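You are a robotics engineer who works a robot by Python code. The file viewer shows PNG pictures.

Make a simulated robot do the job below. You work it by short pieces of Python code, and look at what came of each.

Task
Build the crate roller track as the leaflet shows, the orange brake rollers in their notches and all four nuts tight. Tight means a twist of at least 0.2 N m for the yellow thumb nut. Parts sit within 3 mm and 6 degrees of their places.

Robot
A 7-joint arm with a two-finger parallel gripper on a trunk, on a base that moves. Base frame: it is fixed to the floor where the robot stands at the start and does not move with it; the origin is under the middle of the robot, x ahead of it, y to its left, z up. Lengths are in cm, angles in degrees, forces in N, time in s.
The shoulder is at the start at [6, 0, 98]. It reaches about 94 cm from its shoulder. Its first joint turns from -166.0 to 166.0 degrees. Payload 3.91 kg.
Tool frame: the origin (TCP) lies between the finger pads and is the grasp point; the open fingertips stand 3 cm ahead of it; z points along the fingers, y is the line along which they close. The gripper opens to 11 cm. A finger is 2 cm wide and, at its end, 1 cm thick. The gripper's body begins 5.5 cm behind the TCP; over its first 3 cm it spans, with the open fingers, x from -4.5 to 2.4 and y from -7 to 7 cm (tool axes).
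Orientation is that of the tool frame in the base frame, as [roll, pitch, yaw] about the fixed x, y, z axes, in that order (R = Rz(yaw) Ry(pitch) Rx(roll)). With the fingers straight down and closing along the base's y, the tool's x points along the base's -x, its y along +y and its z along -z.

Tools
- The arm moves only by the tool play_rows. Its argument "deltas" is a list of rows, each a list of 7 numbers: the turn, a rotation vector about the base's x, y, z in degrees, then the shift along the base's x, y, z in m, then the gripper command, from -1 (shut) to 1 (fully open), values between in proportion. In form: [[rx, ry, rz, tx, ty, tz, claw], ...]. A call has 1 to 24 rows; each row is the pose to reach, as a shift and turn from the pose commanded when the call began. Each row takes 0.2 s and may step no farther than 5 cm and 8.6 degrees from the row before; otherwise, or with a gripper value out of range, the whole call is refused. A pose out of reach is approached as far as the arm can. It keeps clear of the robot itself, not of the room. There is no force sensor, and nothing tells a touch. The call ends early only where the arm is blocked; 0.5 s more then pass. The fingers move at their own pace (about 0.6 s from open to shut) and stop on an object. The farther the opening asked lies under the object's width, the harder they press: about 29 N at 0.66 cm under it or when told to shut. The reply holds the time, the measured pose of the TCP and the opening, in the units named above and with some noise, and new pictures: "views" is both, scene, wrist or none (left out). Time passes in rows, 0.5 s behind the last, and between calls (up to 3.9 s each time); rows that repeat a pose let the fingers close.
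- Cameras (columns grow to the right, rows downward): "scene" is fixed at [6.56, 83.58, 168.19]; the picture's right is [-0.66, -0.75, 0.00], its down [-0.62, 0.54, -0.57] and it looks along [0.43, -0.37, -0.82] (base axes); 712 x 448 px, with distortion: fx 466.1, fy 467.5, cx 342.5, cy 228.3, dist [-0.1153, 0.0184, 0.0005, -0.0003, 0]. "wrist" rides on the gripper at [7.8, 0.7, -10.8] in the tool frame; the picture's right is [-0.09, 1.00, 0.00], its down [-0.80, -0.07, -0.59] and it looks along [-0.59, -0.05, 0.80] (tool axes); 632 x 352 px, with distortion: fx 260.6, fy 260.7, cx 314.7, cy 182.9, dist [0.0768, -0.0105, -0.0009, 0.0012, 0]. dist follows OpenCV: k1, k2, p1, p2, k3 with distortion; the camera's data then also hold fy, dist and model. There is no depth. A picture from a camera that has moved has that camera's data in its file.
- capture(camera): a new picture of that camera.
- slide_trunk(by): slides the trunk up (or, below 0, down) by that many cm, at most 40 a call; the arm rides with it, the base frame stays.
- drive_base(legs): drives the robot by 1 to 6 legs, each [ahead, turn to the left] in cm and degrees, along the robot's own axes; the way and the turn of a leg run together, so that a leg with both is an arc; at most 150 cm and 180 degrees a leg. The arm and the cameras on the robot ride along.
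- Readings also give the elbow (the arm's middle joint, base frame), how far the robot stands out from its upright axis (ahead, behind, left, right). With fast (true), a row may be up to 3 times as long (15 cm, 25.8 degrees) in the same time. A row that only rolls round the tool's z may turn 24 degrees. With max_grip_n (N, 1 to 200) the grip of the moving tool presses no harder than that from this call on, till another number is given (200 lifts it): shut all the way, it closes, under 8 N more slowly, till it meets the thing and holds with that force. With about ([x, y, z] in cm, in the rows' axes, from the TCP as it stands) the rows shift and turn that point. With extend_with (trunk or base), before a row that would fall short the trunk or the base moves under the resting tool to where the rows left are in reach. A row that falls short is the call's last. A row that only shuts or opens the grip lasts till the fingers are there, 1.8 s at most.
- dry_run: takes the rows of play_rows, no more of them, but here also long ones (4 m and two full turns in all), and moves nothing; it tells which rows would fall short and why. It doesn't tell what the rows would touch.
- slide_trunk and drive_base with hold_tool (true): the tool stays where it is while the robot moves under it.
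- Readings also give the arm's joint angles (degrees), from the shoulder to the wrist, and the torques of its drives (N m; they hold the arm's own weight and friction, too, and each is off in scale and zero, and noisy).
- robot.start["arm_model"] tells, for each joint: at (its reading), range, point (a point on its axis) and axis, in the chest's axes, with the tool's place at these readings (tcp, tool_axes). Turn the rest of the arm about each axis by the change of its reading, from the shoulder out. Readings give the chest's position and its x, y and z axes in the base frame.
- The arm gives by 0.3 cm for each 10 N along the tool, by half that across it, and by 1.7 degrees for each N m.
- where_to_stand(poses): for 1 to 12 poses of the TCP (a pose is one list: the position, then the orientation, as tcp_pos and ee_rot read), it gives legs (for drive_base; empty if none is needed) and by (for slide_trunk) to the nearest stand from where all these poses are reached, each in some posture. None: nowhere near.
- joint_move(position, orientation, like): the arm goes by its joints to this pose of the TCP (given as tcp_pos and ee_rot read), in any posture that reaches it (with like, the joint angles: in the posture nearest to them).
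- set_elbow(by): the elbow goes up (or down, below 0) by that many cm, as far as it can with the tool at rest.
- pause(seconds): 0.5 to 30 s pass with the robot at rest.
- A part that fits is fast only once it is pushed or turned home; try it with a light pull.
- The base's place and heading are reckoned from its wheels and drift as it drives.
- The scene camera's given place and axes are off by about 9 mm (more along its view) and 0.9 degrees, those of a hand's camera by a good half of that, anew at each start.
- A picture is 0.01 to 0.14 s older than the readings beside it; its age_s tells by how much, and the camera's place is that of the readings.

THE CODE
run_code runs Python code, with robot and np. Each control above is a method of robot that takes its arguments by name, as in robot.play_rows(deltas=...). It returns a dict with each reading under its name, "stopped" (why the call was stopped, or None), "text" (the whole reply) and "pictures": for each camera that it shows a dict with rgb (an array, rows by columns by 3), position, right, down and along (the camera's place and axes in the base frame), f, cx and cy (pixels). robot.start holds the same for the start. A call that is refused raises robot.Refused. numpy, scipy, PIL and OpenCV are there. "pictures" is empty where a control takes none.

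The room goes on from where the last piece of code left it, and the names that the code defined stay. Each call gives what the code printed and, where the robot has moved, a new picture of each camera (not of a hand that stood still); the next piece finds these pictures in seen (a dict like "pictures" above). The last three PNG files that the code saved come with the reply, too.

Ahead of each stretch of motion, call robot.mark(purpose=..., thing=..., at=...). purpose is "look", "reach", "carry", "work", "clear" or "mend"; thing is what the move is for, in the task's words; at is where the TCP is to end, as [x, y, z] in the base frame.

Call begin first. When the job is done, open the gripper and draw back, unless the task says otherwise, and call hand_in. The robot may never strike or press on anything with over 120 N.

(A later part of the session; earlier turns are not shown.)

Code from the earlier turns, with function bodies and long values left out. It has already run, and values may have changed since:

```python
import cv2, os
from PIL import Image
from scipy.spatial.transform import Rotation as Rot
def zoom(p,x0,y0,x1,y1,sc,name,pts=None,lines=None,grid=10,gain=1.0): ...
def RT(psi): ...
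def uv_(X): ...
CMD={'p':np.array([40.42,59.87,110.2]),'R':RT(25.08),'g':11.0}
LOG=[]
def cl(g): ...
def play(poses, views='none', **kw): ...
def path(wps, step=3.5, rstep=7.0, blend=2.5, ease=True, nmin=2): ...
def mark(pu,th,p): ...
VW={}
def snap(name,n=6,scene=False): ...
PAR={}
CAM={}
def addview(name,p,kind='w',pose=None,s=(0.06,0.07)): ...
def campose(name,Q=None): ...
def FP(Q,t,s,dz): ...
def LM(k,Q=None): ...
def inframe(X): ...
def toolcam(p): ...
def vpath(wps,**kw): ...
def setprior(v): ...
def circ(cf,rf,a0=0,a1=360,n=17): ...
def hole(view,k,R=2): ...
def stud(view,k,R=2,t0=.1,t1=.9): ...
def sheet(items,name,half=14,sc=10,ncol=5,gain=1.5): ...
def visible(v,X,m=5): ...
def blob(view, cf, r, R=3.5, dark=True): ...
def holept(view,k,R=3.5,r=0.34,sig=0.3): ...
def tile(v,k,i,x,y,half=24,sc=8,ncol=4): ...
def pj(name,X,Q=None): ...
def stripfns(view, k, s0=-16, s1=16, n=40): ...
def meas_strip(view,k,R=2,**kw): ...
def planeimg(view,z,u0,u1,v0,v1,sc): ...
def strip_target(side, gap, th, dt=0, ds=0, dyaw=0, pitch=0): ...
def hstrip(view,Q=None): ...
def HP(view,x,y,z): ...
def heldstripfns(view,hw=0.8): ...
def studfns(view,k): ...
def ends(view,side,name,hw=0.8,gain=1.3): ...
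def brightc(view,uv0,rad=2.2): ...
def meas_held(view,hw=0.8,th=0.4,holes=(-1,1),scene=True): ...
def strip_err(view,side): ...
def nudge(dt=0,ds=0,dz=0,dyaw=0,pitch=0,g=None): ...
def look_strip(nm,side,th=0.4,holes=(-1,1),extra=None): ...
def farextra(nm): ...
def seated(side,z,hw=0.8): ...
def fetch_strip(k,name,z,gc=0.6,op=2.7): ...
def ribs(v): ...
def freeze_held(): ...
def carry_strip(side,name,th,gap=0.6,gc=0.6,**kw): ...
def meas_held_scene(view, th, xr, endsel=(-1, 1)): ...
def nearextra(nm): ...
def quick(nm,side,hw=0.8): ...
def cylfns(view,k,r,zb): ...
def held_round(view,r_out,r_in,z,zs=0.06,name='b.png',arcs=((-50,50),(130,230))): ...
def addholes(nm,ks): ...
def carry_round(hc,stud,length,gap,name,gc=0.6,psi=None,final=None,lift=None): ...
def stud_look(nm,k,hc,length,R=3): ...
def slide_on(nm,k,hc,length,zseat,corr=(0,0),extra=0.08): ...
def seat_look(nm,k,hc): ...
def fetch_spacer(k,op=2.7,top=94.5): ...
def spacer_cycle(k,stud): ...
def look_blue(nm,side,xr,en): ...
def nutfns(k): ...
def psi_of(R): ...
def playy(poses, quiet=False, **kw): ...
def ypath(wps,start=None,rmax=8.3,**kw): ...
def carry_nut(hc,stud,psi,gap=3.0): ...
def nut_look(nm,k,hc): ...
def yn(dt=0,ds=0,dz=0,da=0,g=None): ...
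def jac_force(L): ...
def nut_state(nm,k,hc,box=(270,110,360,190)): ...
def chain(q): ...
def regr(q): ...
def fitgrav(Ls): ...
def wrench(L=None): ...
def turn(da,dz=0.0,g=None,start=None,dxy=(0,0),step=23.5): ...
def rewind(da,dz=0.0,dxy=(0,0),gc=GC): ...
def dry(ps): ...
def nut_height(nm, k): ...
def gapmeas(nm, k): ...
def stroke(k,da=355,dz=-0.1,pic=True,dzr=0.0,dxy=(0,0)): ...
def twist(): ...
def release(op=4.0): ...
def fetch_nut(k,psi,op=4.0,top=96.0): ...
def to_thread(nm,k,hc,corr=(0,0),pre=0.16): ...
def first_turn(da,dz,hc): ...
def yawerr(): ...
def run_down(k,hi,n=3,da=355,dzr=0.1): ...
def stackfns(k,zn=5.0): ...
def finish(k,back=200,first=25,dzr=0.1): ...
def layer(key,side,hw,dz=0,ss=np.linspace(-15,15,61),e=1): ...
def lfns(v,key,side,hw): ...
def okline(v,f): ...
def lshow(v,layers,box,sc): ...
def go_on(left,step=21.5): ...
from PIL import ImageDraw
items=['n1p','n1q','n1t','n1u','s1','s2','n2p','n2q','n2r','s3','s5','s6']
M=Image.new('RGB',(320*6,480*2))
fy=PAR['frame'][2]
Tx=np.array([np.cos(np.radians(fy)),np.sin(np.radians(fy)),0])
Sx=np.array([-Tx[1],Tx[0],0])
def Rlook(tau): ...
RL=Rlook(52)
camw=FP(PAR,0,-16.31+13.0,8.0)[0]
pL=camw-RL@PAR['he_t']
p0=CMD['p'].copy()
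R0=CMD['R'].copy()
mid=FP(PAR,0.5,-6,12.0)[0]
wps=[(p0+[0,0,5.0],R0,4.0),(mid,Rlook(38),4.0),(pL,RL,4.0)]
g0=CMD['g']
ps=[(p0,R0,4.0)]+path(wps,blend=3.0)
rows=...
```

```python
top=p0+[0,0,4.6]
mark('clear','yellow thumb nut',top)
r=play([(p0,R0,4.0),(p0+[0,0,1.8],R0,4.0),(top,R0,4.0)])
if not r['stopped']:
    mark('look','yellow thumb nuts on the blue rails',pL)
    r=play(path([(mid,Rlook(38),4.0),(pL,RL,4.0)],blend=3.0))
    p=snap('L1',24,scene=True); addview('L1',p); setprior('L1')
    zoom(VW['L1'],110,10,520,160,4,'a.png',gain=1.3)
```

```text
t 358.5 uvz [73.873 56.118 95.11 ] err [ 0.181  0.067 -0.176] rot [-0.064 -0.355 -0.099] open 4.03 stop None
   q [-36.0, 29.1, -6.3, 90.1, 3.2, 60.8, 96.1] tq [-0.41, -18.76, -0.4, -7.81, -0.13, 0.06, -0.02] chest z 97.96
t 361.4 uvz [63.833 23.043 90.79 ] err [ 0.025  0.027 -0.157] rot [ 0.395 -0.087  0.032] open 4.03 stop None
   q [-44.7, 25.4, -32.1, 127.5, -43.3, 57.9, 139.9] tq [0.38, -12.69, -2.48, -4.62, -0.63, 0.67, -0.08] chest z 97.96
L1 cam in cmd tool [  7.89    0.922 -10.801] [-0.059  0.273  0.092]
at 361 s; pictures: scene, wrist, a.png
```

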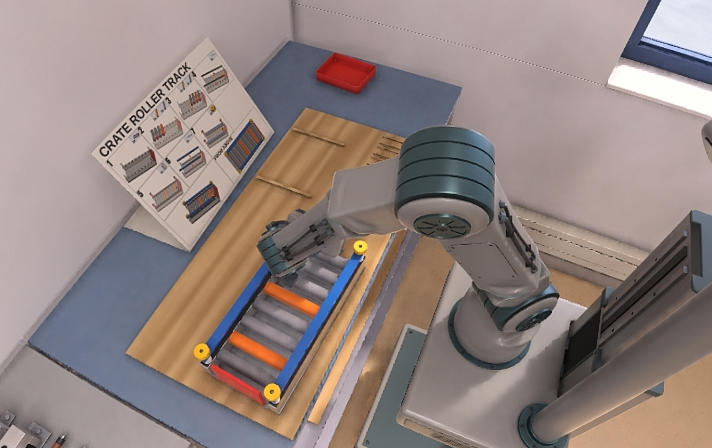

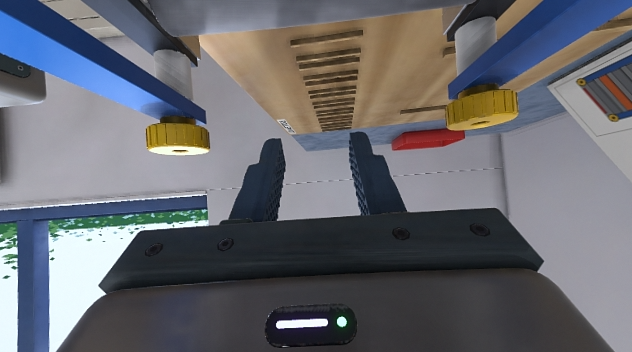

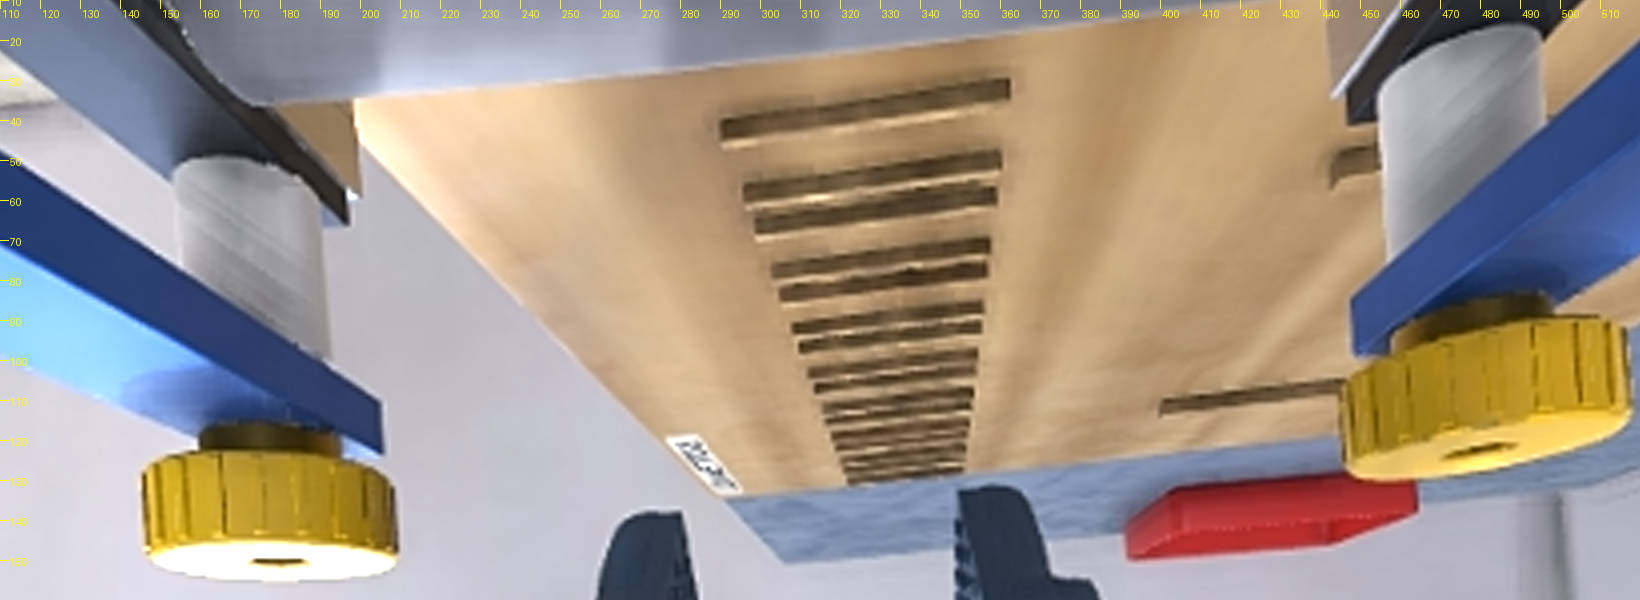

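```python
def ortho(v,k,sc=110,hw=2.6,z0=-0.8,z1=6.0,mirror=False):
    o,_=campose(v); c=LM(k)[0]; d=c-o; d[2]=0; d/=np.linalg.norm(d); e=np.cross(d,[0,0,1.]); 
    if mirror: e=-e
    xs=np.arange(-hw,hw,1/sc); zs=np.arange(z1,z0,-1/sc); XX,ZZ=np.meshgrid(xs,zs)
    P=c+XX.reshape(-1,1)*e+ZZ.reshape(-1,1)*np.array([0,0,1.]); uv=pj(v,P).reshape(*XX.shape,2).astype(np.float32)
    return cv2.remap(VW[v]['rgbf'].astype(np.float32),uv[...,0],uv[...,1],cv2.INTER_CUBIC)
sc=130
a=ortho('L1','NO',sc); b=ortho('L1','FO',sc,mirror=True)
im=Image.fromarray(np.clip(np.hstack([a,b])*1.5,0,255).astype(np.uint8)); d=ImageDraw.Draw(im)
for z in np.arange(-0.5,6,0.5):
    y=(6.0-z)*sc
    for x in (0,a.shape[1]-15,2*a.shape[1]-30): d.line([(x,y),(x+30,y)],fill=(255,0,0)); d.text((x+2,y),'%.1f'%z,fill=(255,0,0))
im.save('a.png')
o,_=campose('L1'); print(inframe(o))
```

```text
[-0.029 -3.289  7.964]
at 361 s; pictures: a.png
```

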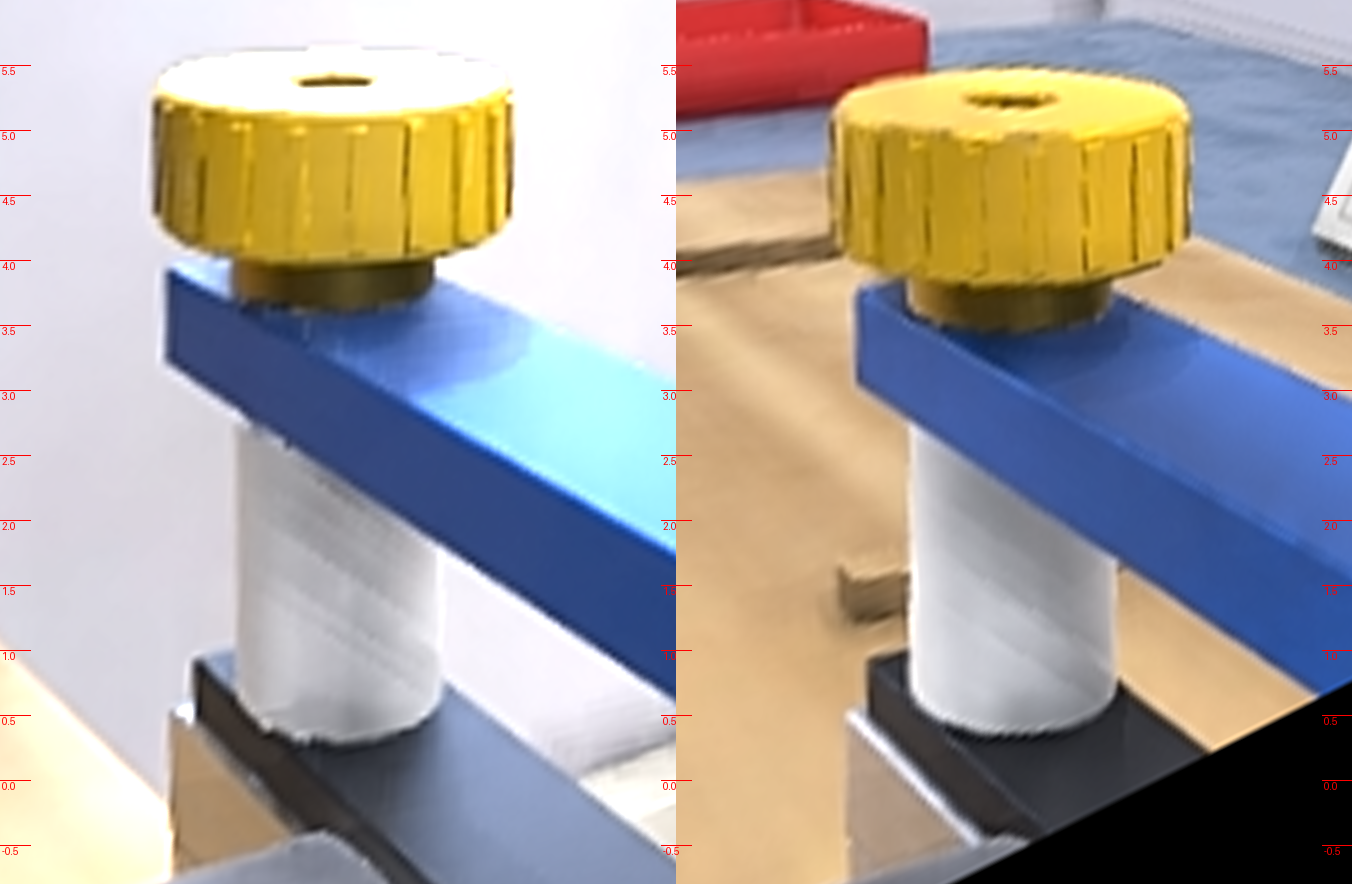

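```python
p=snap('L1',60); addview('L1',p); setprior('L1')
sc=200
a=ortho('L1','NO',sc,hw=2.4,z0=1.2,z1=4.6); b=ortho('L1','FO',sc,hw=2.4,z0=1.2,z1=4.6,mirror=True)
im=Image.fromarray(np.clip(np.vstack([a*1.0,b*1.25]),0,255).astype(np.uint8)); im.save('a.png')
Image.fromarray(np.clip(VW['L1']['rgbf'][::-1,::-1],0,255).astype(np.uint8)).crop((0,150,632,352)).resize((1896,606),Image.BICUBIC).save('b.png')
```

```text
L1 cam in cmd tool [  7.89    0.922 -10.801] [-0.059  0.273  0.092]
at 361 s; pictures: a.png, b.png
```

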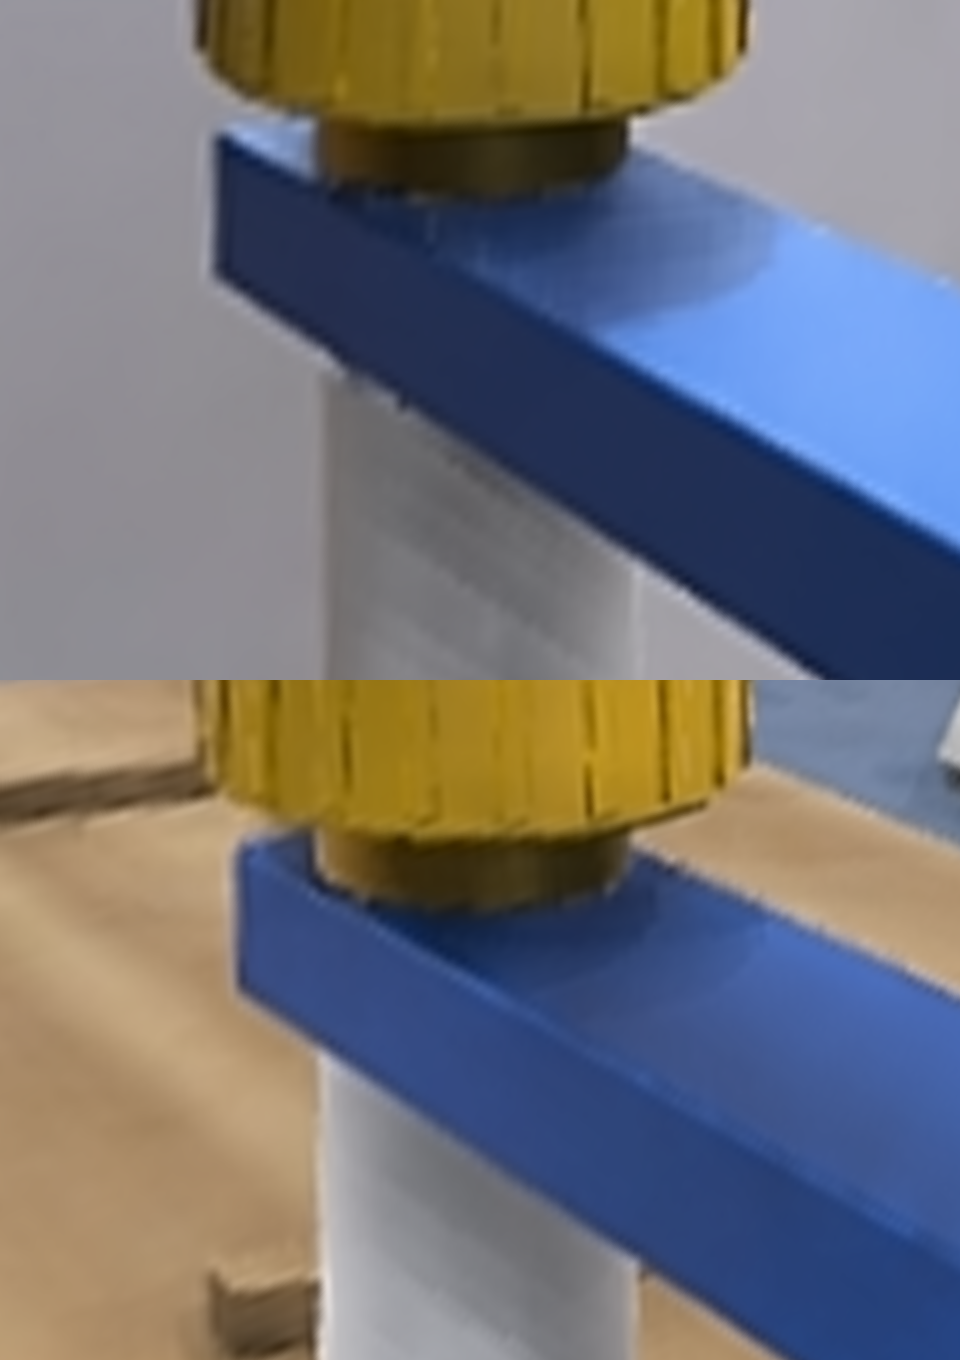

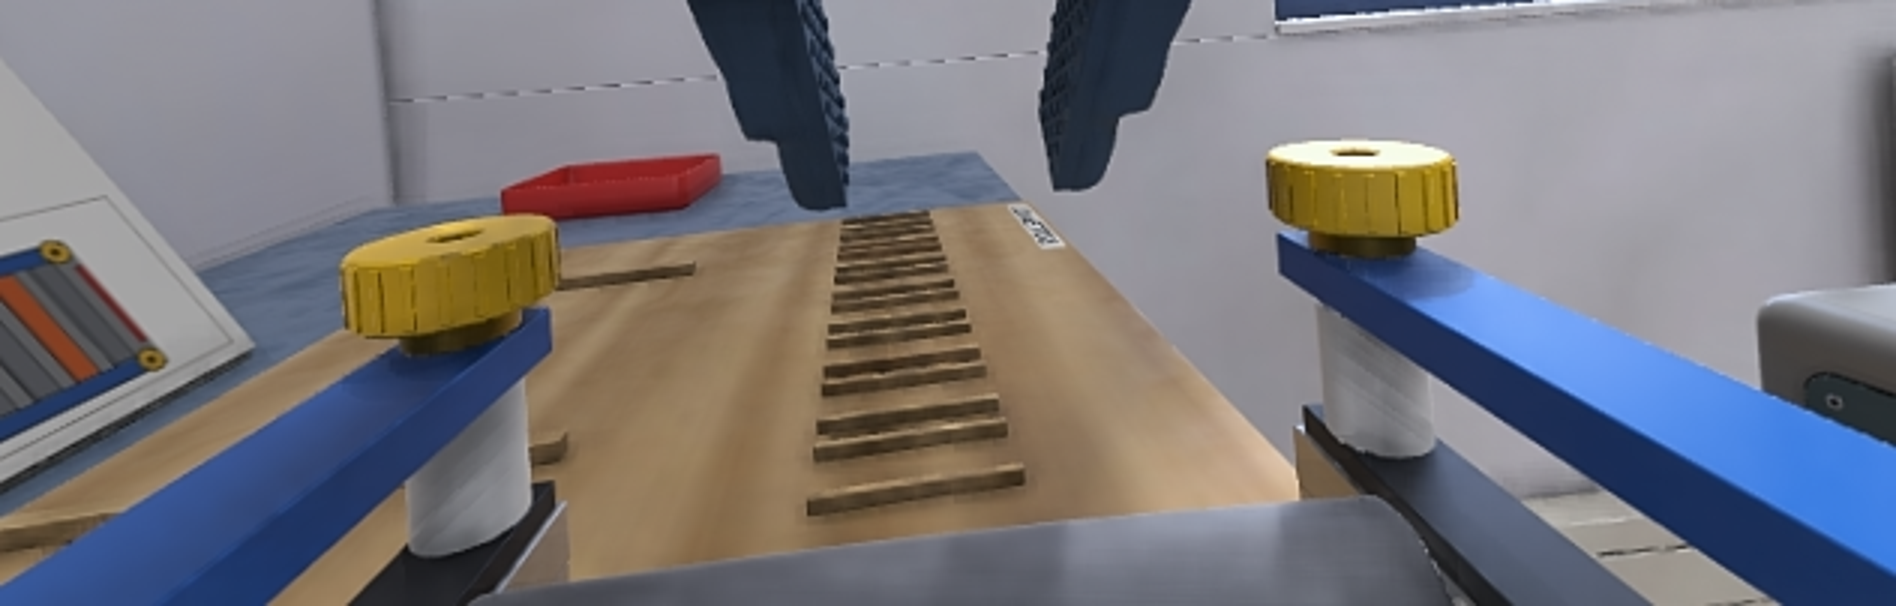

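```python
img=VW['L1']['rgbf']
a=img[84:116,166:208][::-1,::-1]; a=np.clip((a-20)*1.5,0,255).astype(np.uint8)
Image.fromarray(a).resize((42*24,32*24),Image.NEAREST).save('a.png')
M=Image.new('RGB',(632*2,352*3))
for i,v in enumerate(['B1q','B1r','B2p','B2r','B2s','nut1g']): M.paste(Image.fromarray(np.clip(VW[v]['rgbf'],0,255).astype(np.uint8)),(632*(i%2),352*(i//2)))
M.save('b.png')
for i,L in enumerate(LOG[:51]):
    r=L['r']
    if r['time_s']>105: print(i,'t %.1f'%r['time_s'],'frame',np.round(inframe(L['p']),2),'g',L['g'],'open',r['opening'],'rot',r['ee_rot'],'dz %.2f'%(r['tcp_pos'][2]-L['p'][2]))
```

```text
28 t 109.2 frame [17.26 -2.08 -1.18] g 0.6 open 1.49 rot [180.0, 0.1, -159.0] dz -0.07
29 t 111.7 frame [  7.37 -16.32  11.03] g 0.6 open 1.49 rot [180.0, 0.1, -159.0] dz -0.08
30 t 114.1 frame [  7.38 -16.35   4.35] g 0.6 open 1.49 rot [180.0, 0.1, -159.0] dz -0.05
31 t 117.9 frame [13.47  6.44 -1.18] g 0.6 open 1.4 rot [180.0, 0.1, -159.0] dz -0.01
32 t 121.1 frame [ -7.42 -16.29  11.04] g 0.6 open 1.4 rot [180.0, 0.1, -159.0] dz -0.07
33 t 123.5 frame [ -7.42 -16.27   4.36] g 0.6 open 1.4 rot [180.0, 0.1, -159.0] dz 0.03
34 t 127.7 frame [16.84  4.9  -1.18] g 0.6 open 1.47 rot [-179.9, 0.1, -159.0] dz -0.07
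35 t 130.7 frame [-7.47 16.33 10.99] g 0.6 open 1.47 rot [180.0, 0.1, -159.0] dz -0.07
36 t 133.0 frame [-7.52 16.28  4.35] g 0.6 open 1.47 rot [-179.9, 0.0, -159.0] dz -0.13
37 t 136.9 frame [16.42 11.9  -1.18] g 0.6 open 1.47 rot [-179.9, 0.0, -159.0] dz -0.13
38 t 139.3 frame [ 7.33 16.33 11.04] g 0.6 open 1.47 rot [180.0, 0.1, -159.0] dz 0.01
39 t 141.6 frame [ 7.22 16.32  4.34] g 0.6 open 1.47 rot [180.0, 0.2, -159.0] dz 0.14
40 t 147.3 frame [ 21.71 -38.46  -1.34] g 0.6 open 1.69 rot [179.9, 0.1, -65.3] dz -0.16
41 t 151.4 frame [ 7.32 -0.05  8.25] g 0.6 open 1.69 rot [-179.9, -0.1, -69.2] dz 0.08
42 t 152.1 frame [7.32 0.02 7.75] g 0.6 open 1.69 rot [-179.9, -0.1, -69.2] dz 0.01
43 t 153.7 frame [7.37 0.08 6.45] g 0.6 open 1.69 rot [179.8, -0.1, -68.7] dz 0.07
44 t 154.9 frame [7.37 0.08 5.5 ] g 2.9 open 2.9 rot [179.9, -0.1, -68.7] dz -0.09
45 t 159.1 frame [ 25.49 -38.08  -1.29] g 0.6 open 1.72 rot [179.9, 0.0, -65.6] dz 0.00
46 t 163.6 frame [-7.42  0.12  8.16] g 0.6 open 1.72 rot [-180.0, 0.0, -69.2] dz 0.09
47 t 165.1 frame [-7.39  0.08  6.56] g 0.6 open 1.72 rot [-180.0, 0.0, -69.2] dz -0.03
48 t 166.2 frame [-7.42  0.08  5.68] g 3.2 open 3.19 rot [-179.9, -0.1, -68.7] dz -0.07
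49 t 169.9 frame [ 18.05 -11.41  -1.56] g 1.8 open 2.52 rot [179.8, 0.0, -24.8] dz -0.06
50 t 172.4 frame [  7.39 -16.32  11.22] g 1.8 open 2.49 rot [180.0, 0.0, 20.0] dz 0.01
at 361 s; pictures: a.png, b.png
```

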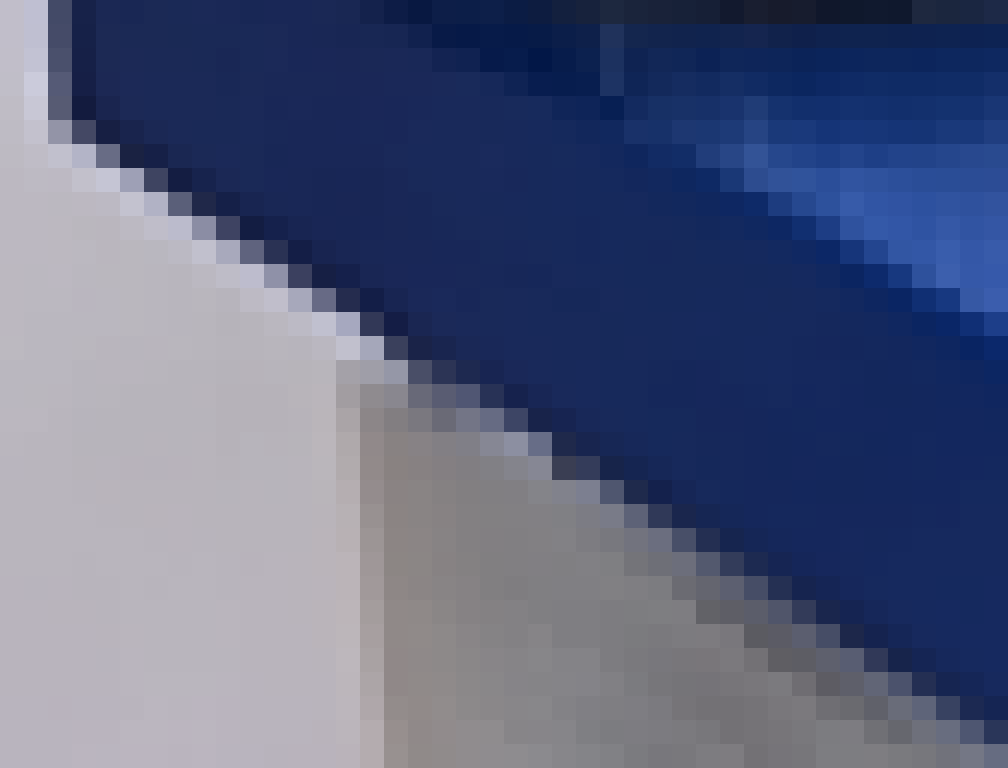

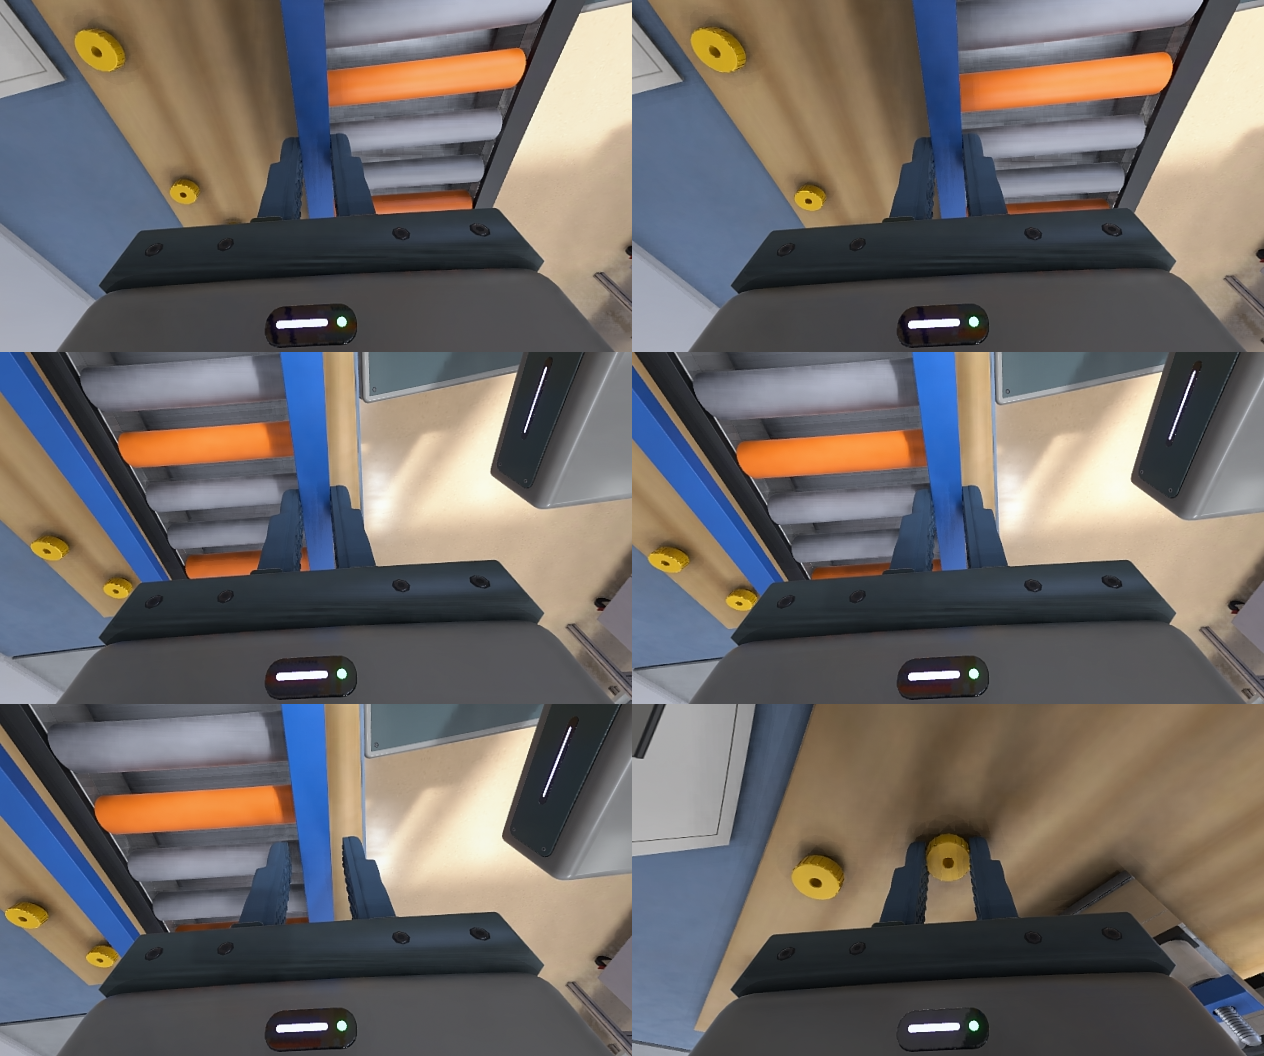

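```python
def railfit(v,rows=range(8,120,4)):
    img=VW[v]['rgbf']; bl=img[...,2]-img[...,0]; out=[]
    for y in rows:
        pr=bl[y-1:y+2].mean(0); c=305; xs=np.arange(632)
        m=np.median(pr[c-8:c+8]); res=[]
        for sg in(-1,1):
            x=c
            while pr[x]>0.45*m and abs(x-c)<45: x+=sg
            inn=pr[x-4*sg]; o=pr[x+3*sg]; seg=pr[x-4*sg:x+4*sg:sg] if x+4*sg>0 else None
            f=np.clip((seg-o)/(inn-o),-.3,1.3); res.append(x-4*sg+sg*(f.sum()-0.5))
        out.append([y]+res)
    return np.array(out)
def rays(v,uv):
    p=VW[v]; K=np.array([[p['f'],0,p['cx']],[0,p['fy'],p['cy']],[0,0,1]]); x=cv2.undistortPoints(uv.reshape(-1,1,2).astype(float),K,np.array(p['dist'])).reshape(-1,2)
    o,R=campose(v); return o,np.c_[x,np.ones(len(x))]@R.T
for v in ['B1p','B1q','B1r','B2p','B2r','B2s']:
    e=railfit(v); o,dl=rays(v,e[:,[1,0]]); _,dr=rays(v,e[:,[2,0]])
    # width of the rail on the plane 13.6 under the camera
    f=lambda d:(d/-d[:,2:3]*13.6)
    Lp,Rp=f(dl),f(dr); cl_=np.polyfit(Lp@Sx,Lp@Tx,1); cr=np.polyfit(Rp@Sx,Rp@Tx,1); s0=np.mean(Lp@Sx)
    w=abs(np.polyval(cl_,s0)-np.polyval(cr,s0))
    print(v,'open',VW[v]['r']['opening'],'cam z',round(inframe(o)[2],2),'width@13.6 %.3f'%w,'depth if 1.8: %.2f'%(13.6*1.8/w),'top z %.2f'%(inframe(o)[2]-13.6*1.8/w),'mid t %.3f'%((np.polyval(cl_,s0)+np.polyval(cr,s0))/2))
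```

```text
B1p open 1.69 cam z 19.76 width@13.6 1.805 depth if 1.8: 13.56 top z 6.20 mid t 0.586
B1q open 1.69 cam z 19.2 width@13.6 1.806 depth if 1.8: 13.55 top z 5.65 mid t 0.581
B1r open 1.69 cam z 17.95 width@13.6 1.806 depth if 1.8: 13.56 top z 4.40 mid t 0.507
B2p open 1.72 cam z 19.69 width@13.6 1.775 depth if 1.8: 13.79 top z 5.90 mid t 0.606
B2r open 1.72 cam z 18.01 width@13.6 1.777 depth if 1.8: 13.78 top z 4.24 mid t 0.596
B2s open 3.19 cam z 17.13 width@13.6 1.793 depth if 1.8: 13.66 top z 3.48 mid t 0.548
at 361 s; pictures: none, as the robot has not moved
```

```python
pNO=LOG[75]['p'].copy(); pNR=LOG[89]['p'].copy(); print(inframe(pNO),inframe(pNR))
pNO[2]=pNR[2]=90.72
Rg=RT(-71)
wps=[(FP(PAR,-3.0,-16.6,11.0)[0],Rlook(22),4.0),(pNO+[0,0,3.8],Rg,4.0),(pNO,Rg,4.0)]
ps=path(wps,blend=1.5)
for p,R,g in ps: print(np.round(inframe(p),1),'tip',np.round(inframe(p+R@[0,0,3]),1),'cam',np.round(inframe(p+R@PAR['he_t']),1))
rows=[[float(x) for x in np.r_[np.degrees(Rot.from_matrix(R@CMD['R'].T).as_rotvec()),(p-CMD['p'])/100,cl(g)]] for p,R,g in ps]
print(robot.dry_run(deltas=rows)['text'])
```

```text
[ -7.424 -16.307   6.934] [-7.42  16.286  7.028]
[ -0.8 -17.2   7.6] tip [ -0.8 -19.5   5.7] cam [-0.2 -3.3  9.1]
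[ -1.4 -17.1   8.5] tip [ -1.4 -19.1   6.3] cam [-0.8 -3.4 11.6]
[ -1.9 -16.9   9.3] tip [ -1.9 -18.6   6.9] cam [-1.4 -3.7 14.1]
[ -2.5 -16.7  10.2] tip [ -2.5 -18.2   7.5] cam [-1.9 -4.2 16.4]
[ -3.3 -16.6  10.7] tip [ -3.3 -17.7   7.9] cam [-2.7 -4.9 18.4]
[ -4.4 -16.5  10.9] tip [ -4.4 -17.3   8. ] cam [-3.8 -5.8 20. ]
[ -5.8 -16.4  10.9] tip [ -5.8 -16.8   7.9] cam [-5.  -6.9 21.1]
[ -7.2 -16.3  10.3] tip [ -7.2 -16.4   7.3] cam [-6.3 -8.1 21.6]
[ -7.4 -16.3   8.1] tip [ -7.4 -16.3   5.1] cam [-6.6 -8.3 19.5]
[ -7.4 -16.3   7. ] tip [ -7.4 -16.3   4. ] cam [-6.6 -8.3 18.5]
every row is in reach
at 361 s; pictures: scene, wrist
```

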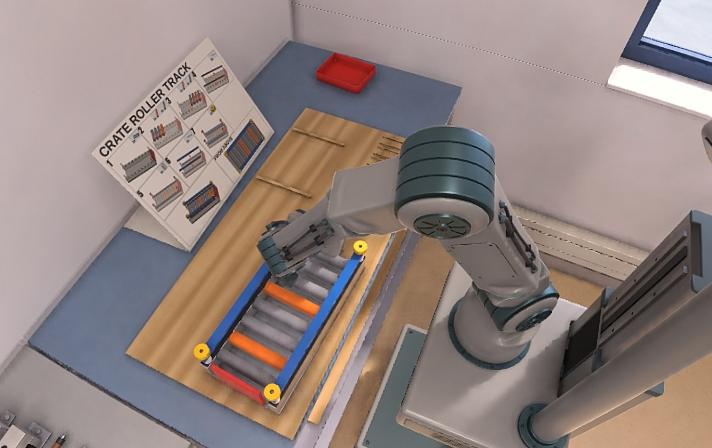

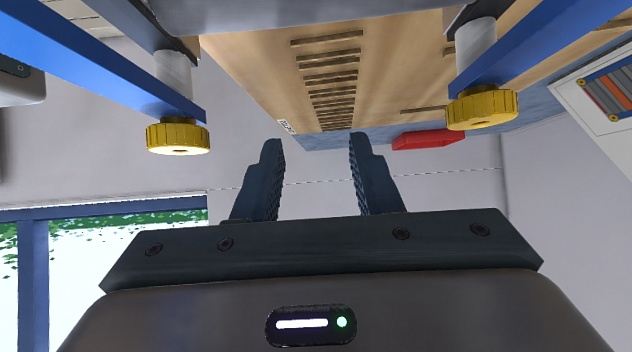

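```python
mark('mend','yellow thumb nut, slackened so the blue rail can be pressed home',pNO)
r=play(ps+[(pNO,Rg,1.7)]); CMD['psi']=-71.0
p=snap('m1',12); addview('m1',p); setprior('m1'); print('twist %.2f'%twist())
if not r['stopped'] and 2.35<r['opening']<2.7:
    playy([(CMD['p'],CMD['psi']+12,1.7)]); print('   TWIST %.2f yaw give %.2f'%(twist(),yawerr()))
    p=snap('m2',12); addview('m2',p); setprior('m2')
M=Image.new('RGB',(1280,900))
for i,v in enumerate(['m1','m2']): M.paste(zoom(VW[v],275,80,355,192,8,None,gain=1.4),(640*i,0))
M.save('a.png')
```

```text
t 364.3 uvz [57.184 24.513 90.57 ] err [ 0.166  0.103 -0.15 ] rot [-0.081  0.209  0.1  ] open 2.44 stop None
   q [-28.9, 1.1, -35.3, 139.8, 0.9, 39.3, 88.9] tq [-0.23, -6.55, 0.08, -7.32, -0.11, -0.7, 0.04] chest z 97.96
m1 cam in cmd tool [  7.973   0.904 -10.6  ] [ 0.015 -0.027 -0.167]
twist 0.10
t 365.1 psi -59.0 zcmd 90.72 err [-0.01  0.1  -0.15] rot [-0.01  0.1  -0.7 ] open 2.43 stop None
   q [-28.3, 1.2, -34.8, 139.8, 1.1, 39.4, 77.5] tq [0.1, -7.12, -0.09, -8.05, -0.48, -1.1, -0.26]
   TWIST -0.21 yaw give -0.70
m2 cam in cmd tool [  7.888   1.11  -10.72 ] [ 0.145 -0.017  0.607]
at 365 s; pictures: scene, wrist, a.png
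```

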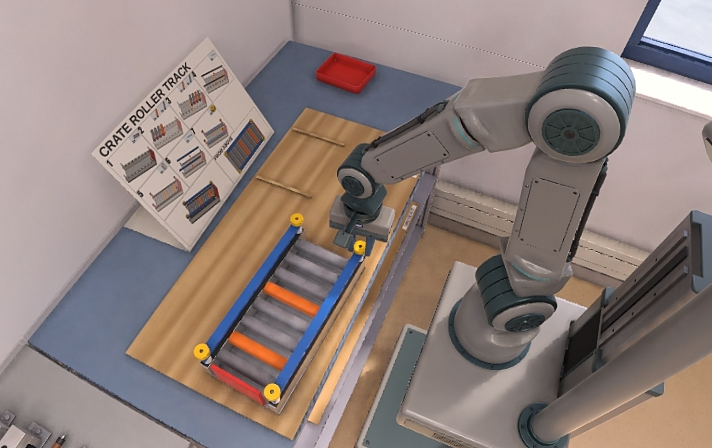

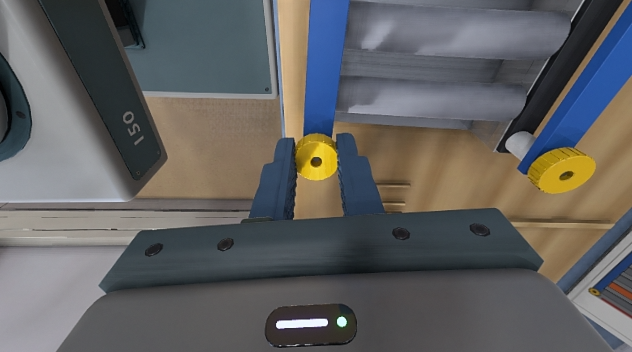

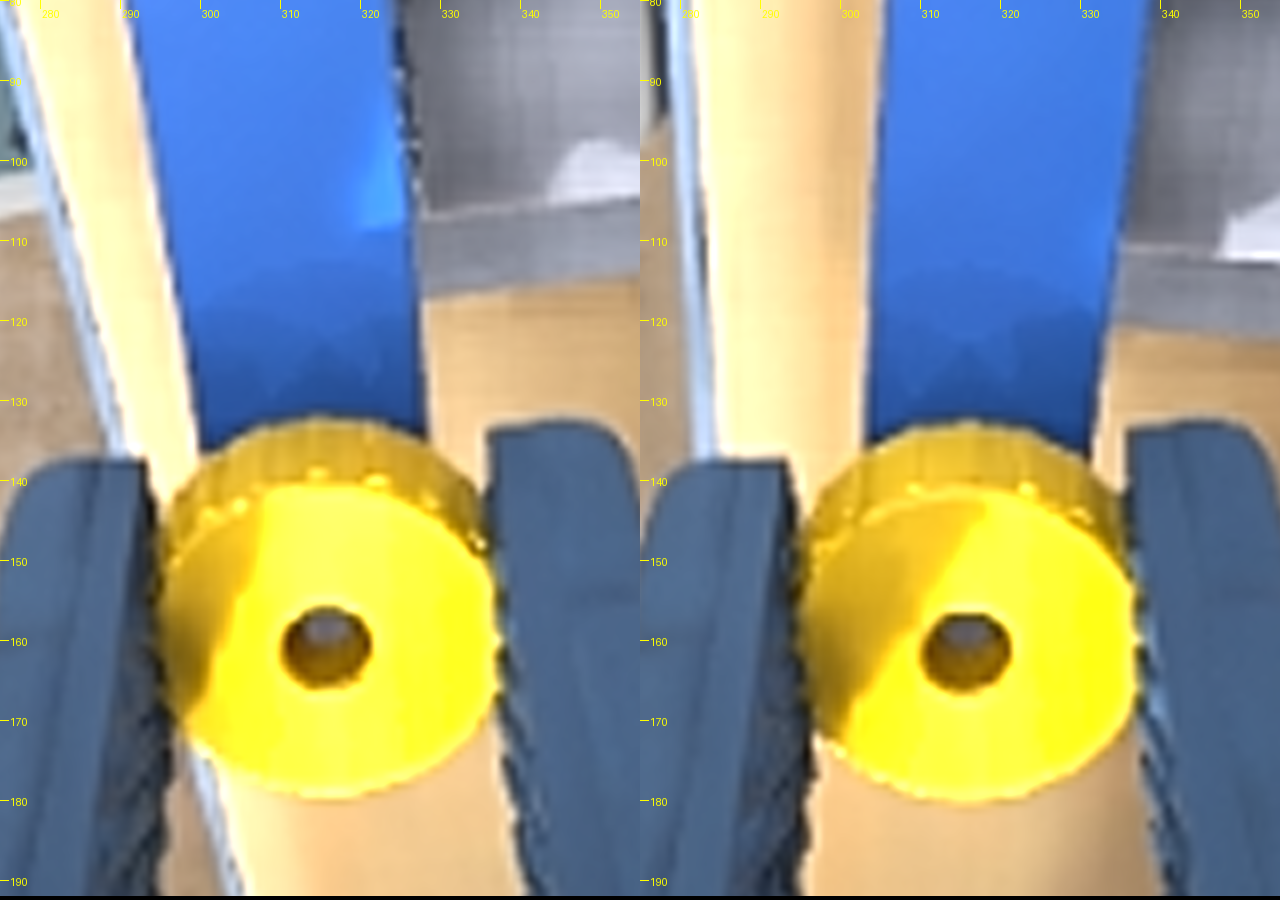

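```python
r=playy(turn(123,0.034)); print('   TWIST %.2f yaw give %.2f'%(twist(),yawerr()))
p=snap('m3',12); addview('m3',p); setprior('m3')
zoom(VW['m3'],275,90,355,192,10,'a.png',gain=1.4)
```

```text
t 366.9 psi 64.0 zcmd 90.75 err [-0.14  0.   -0.13] rot [-0.2   0.09 -0.2 ] open 2.43 stop None
   q [-23.1, 1.0, -29.6, 139.9, 0.4, 39.4, -45.5] tq [-0.77, -7.11, 0.9, -8.31, 0.17, -1.06, -0.06]
   TWIST -0.00 yaw give -0.20
m3 cam in cmd tool [  7.613   0.583 -10.896] [0.165 0.281 0.154]
at 367 s; pictures: scene, wrist, a.png
```

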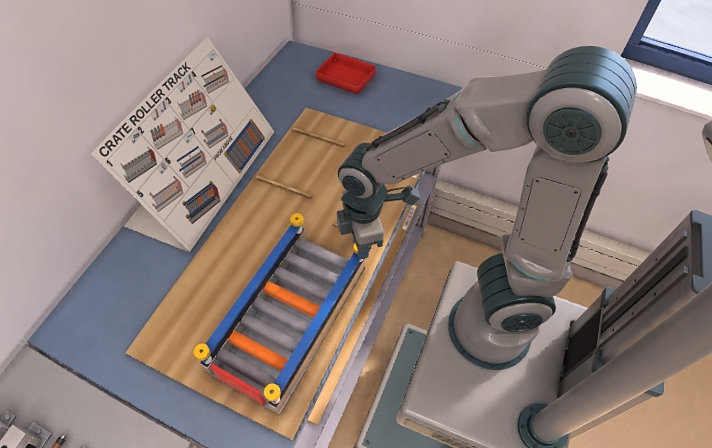

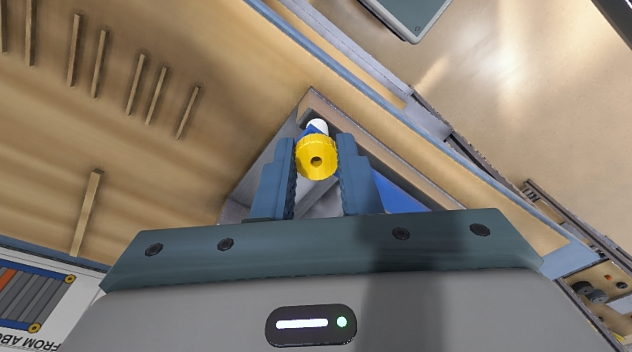

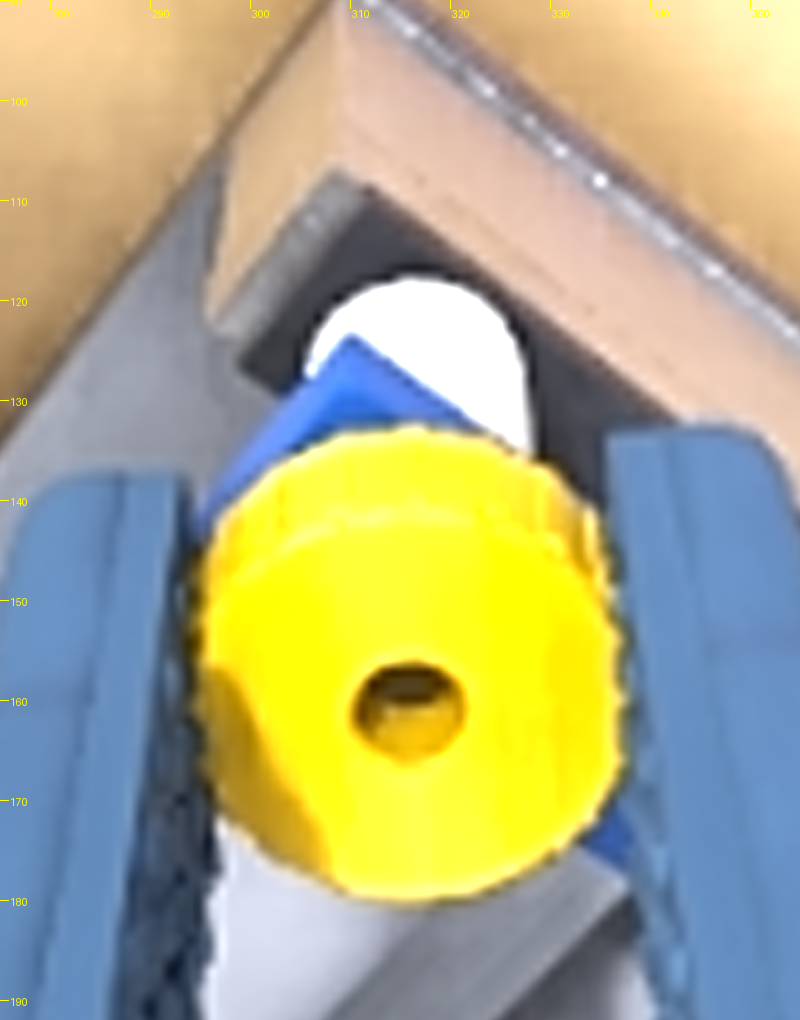

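```python
p0=CMD['p'].copy(); a0=CMD['psi']
mark('mend','yellow thumb nut, slackened so the blue rail can be pressed home',pNR)
ps=[(p0,a0,4.0)]+ypath([(p0+[0,0,3.8],a0,4.0),(pNR+[0,0,3.9],64.,4.0),(pNR,64.,4.0)],start=(p0,a0,4.0),blend=[1.5,1.5],dec=0.5)
for p,a,g in ps: print(np.round(inframe(p),1),a,g)
r=playy(ps+[(pNR,64.,1.7)])
p=snap('m4',12); addview('m4',p); setprior('m4'); print('twist %.2f'%twist())
if not r['stopped'] and 2.35<r['opening']<2.7:
    r=playy(turn(135,0.037)); print('   TWIST %.2f yaw give %.2f'%(twist(),yawerr()))
    p=snap('m5',12); addview('m5',p); setprior('m5')
M=Image.new('RGB',(1280,900))
for i,v in enumerate(['m4','m5']): M.paste(zoom(VW[v],275,80,355,192,8,None,gain=1.4),(640*i,0))
M.save('a.png')
```

```text
[ -7.4 -16.3   7.1] 64.0 4.0
[ -7.4 -16.3   8.6] 63.99999999999997 4.0
[ -7.4 -14.4  10.9] 63.99999999999997 4.0
[-7.4 -9.7 10.9] 63.99999999999997 4.0
[-7.4 -5.1 10.9] 63.99999999999997 4.0
[-7.4 -0.4 10.9] 63.99999999999997 4.0
[-7.4  4.2 10.9] 63.99999999999997 4.0
[-7.4  8.9 10.9] 63.99999999999997 4.0
[-7.4 13.1 10.9] 63.99999999999997 4.0
[-7.4 15.8 10.6] 63.99999999999997 4.0
[-7.4 16.3  9.1] 63.99999999999997 4.0
[-7.4 16.3  8.1] 63.99999999999997 4.0
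[-7.4 16.3  7.4] 63.99999999999997 4.0
[-7.4 16.3  7. ] 63.99999999999997 4.0
t 370.8 psi 64.0 zcmd 90.72 err [0.   0.13 0.01] rot [-0.27  0.17 -0.1 ] open 2.46 stop None
   q [-49.8, 18.4, -8.2, 115.9, 3.5, 46.2, 0.8] tq [0.27, -14.79, -0.43, -6.95, -0.07, -0.01, -0.03]
m4 cam in cmd tool [  7.262   0.501 -10.79 ] [0.107 0.233 0.155]
twist 0.03
t 372.6 psi 199.0 zcmd 90.76 err [-0.09  0.08  0.03] rot [-0.01 -0.1   0.4 ] open 2.43 stop None
   q [-27.5, 18.6, 18.1, 116.4, -8.1, 46.0, -124.0] tq [1.6, -14.33, 0.04, -7.49, -0.5, -0.44, -0.1]
   TWIST -0.05 yaw give 0.40
m5 cam in cmd tool [  7.968   0.467 -10.773] [-0.041  0.233 -0.313]
at 373 s; pictures: scene, wrist, a.png
```

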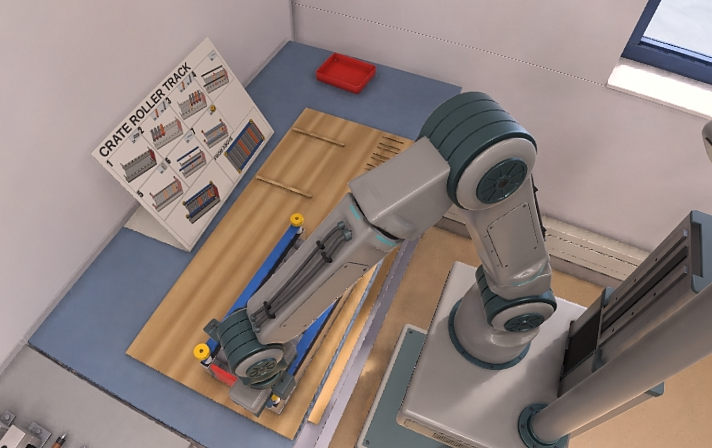

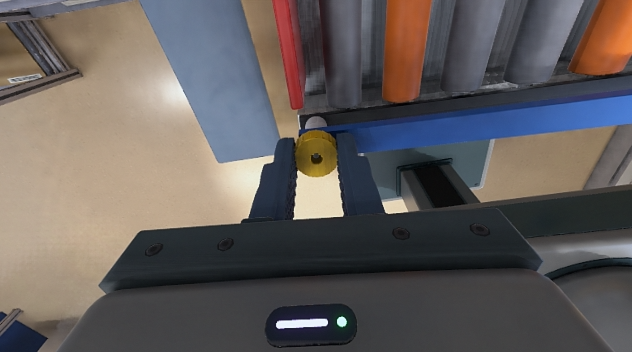

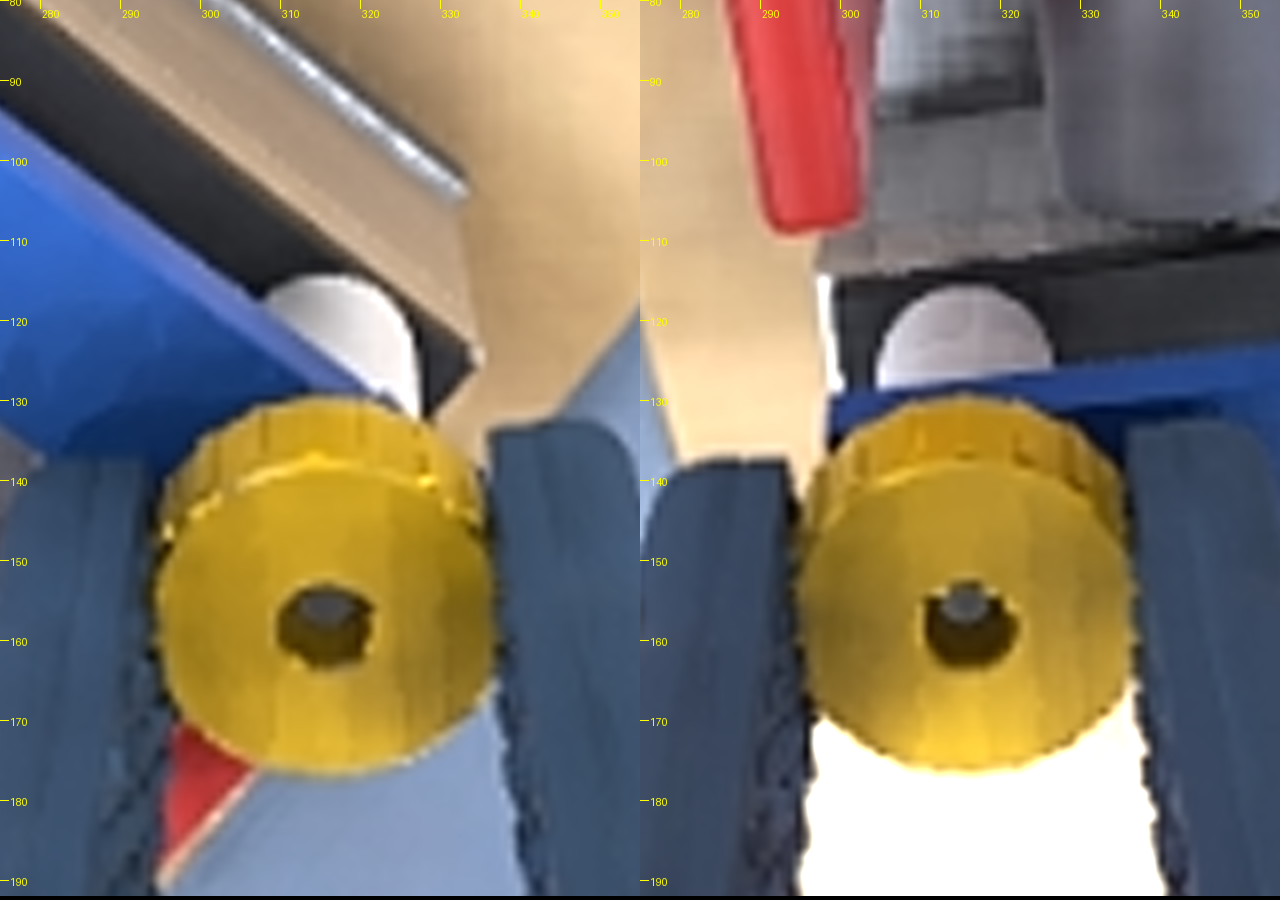

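```python
p0=CMD['p'].copy(); a0=CMD['psi']; aM=fy+90
pM=FP(PAR,-7.39,0,5.85)[0]
mark('mend','blue rail, pressed home on its spacers',pM)
ps=[(p0,a0,3.8)]+ypath([(p0+[0,0,3.6],a0,3.8),(pM+[0,0,4.2],aM,3.4),(pM,aM,3.2)],start=(p0,a0,3.8),blend=[1.5,2.0],dec=0.5)
for p,a,g in ps: print(np.round(inframe(p),1),round(a),round(g,1))
r=playy(ps); w0=wrench()
p=snap('m6',24); addview('m6',p); setprior('m6')
zoom(VW['m6'],220,0,420,220,4,'a.png',gain=1.3)
```

```text
[-7.4 16.3  7.1] 199 3.8
[-7.4 16.3  8.6] 199 3.8
[-7.4 15.5 10.5] 195 3.8
[-7.4 14.  10.6] 187 3.7
[-7.4 12.6 10.5] 179 3.7
[-7.4 11.1 10.5] 171 3.7
[-7.4  9.7 10.4] 163 3.6
[-7.4  8.2 10.4] 155 3.6
[-7.4  6.8 10.3] 147 3.6
[-7.4  5.3 10.3] 140 3.5
[-7.4  3.8 10.2] 132 3.5
[-7.4  2.4 10.1] 124 3.5
[-7.4  1.1 10. ] 117 3.4
[-7.4  0.3  9.3] 112 3.4
[-7.4 -0.   7.8] 111 3.3
[-7.4 -0.   6.8] 111 3.2
[-7.4 -0.   6.2] 111 3.2
[-7.4 -0.   5.8] 111 3.2
t 376.8 psi 110.9 zcmd 89.54 err [ 0.02  0.15 -0.23] rot [0.11 0.19 0.05] open 3.25 stop None
   q [-19.5, 7.3, 3.9, 134.5, -0.7, 38.2, -61.9] tq [-0.17, -10.3, 0.18, -6.01, -0.14, -0.04, -0.04]
   force on the hand [ 0.4  0.1 -0.2] moment [0.02 0.04 0.01] j7 0.02
m6 cam in cmd tool [  7.74    0.279 -10.762] [-0.096  0.069  0.028]
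at 377 s; pictures: scene, wrist, a.png
```

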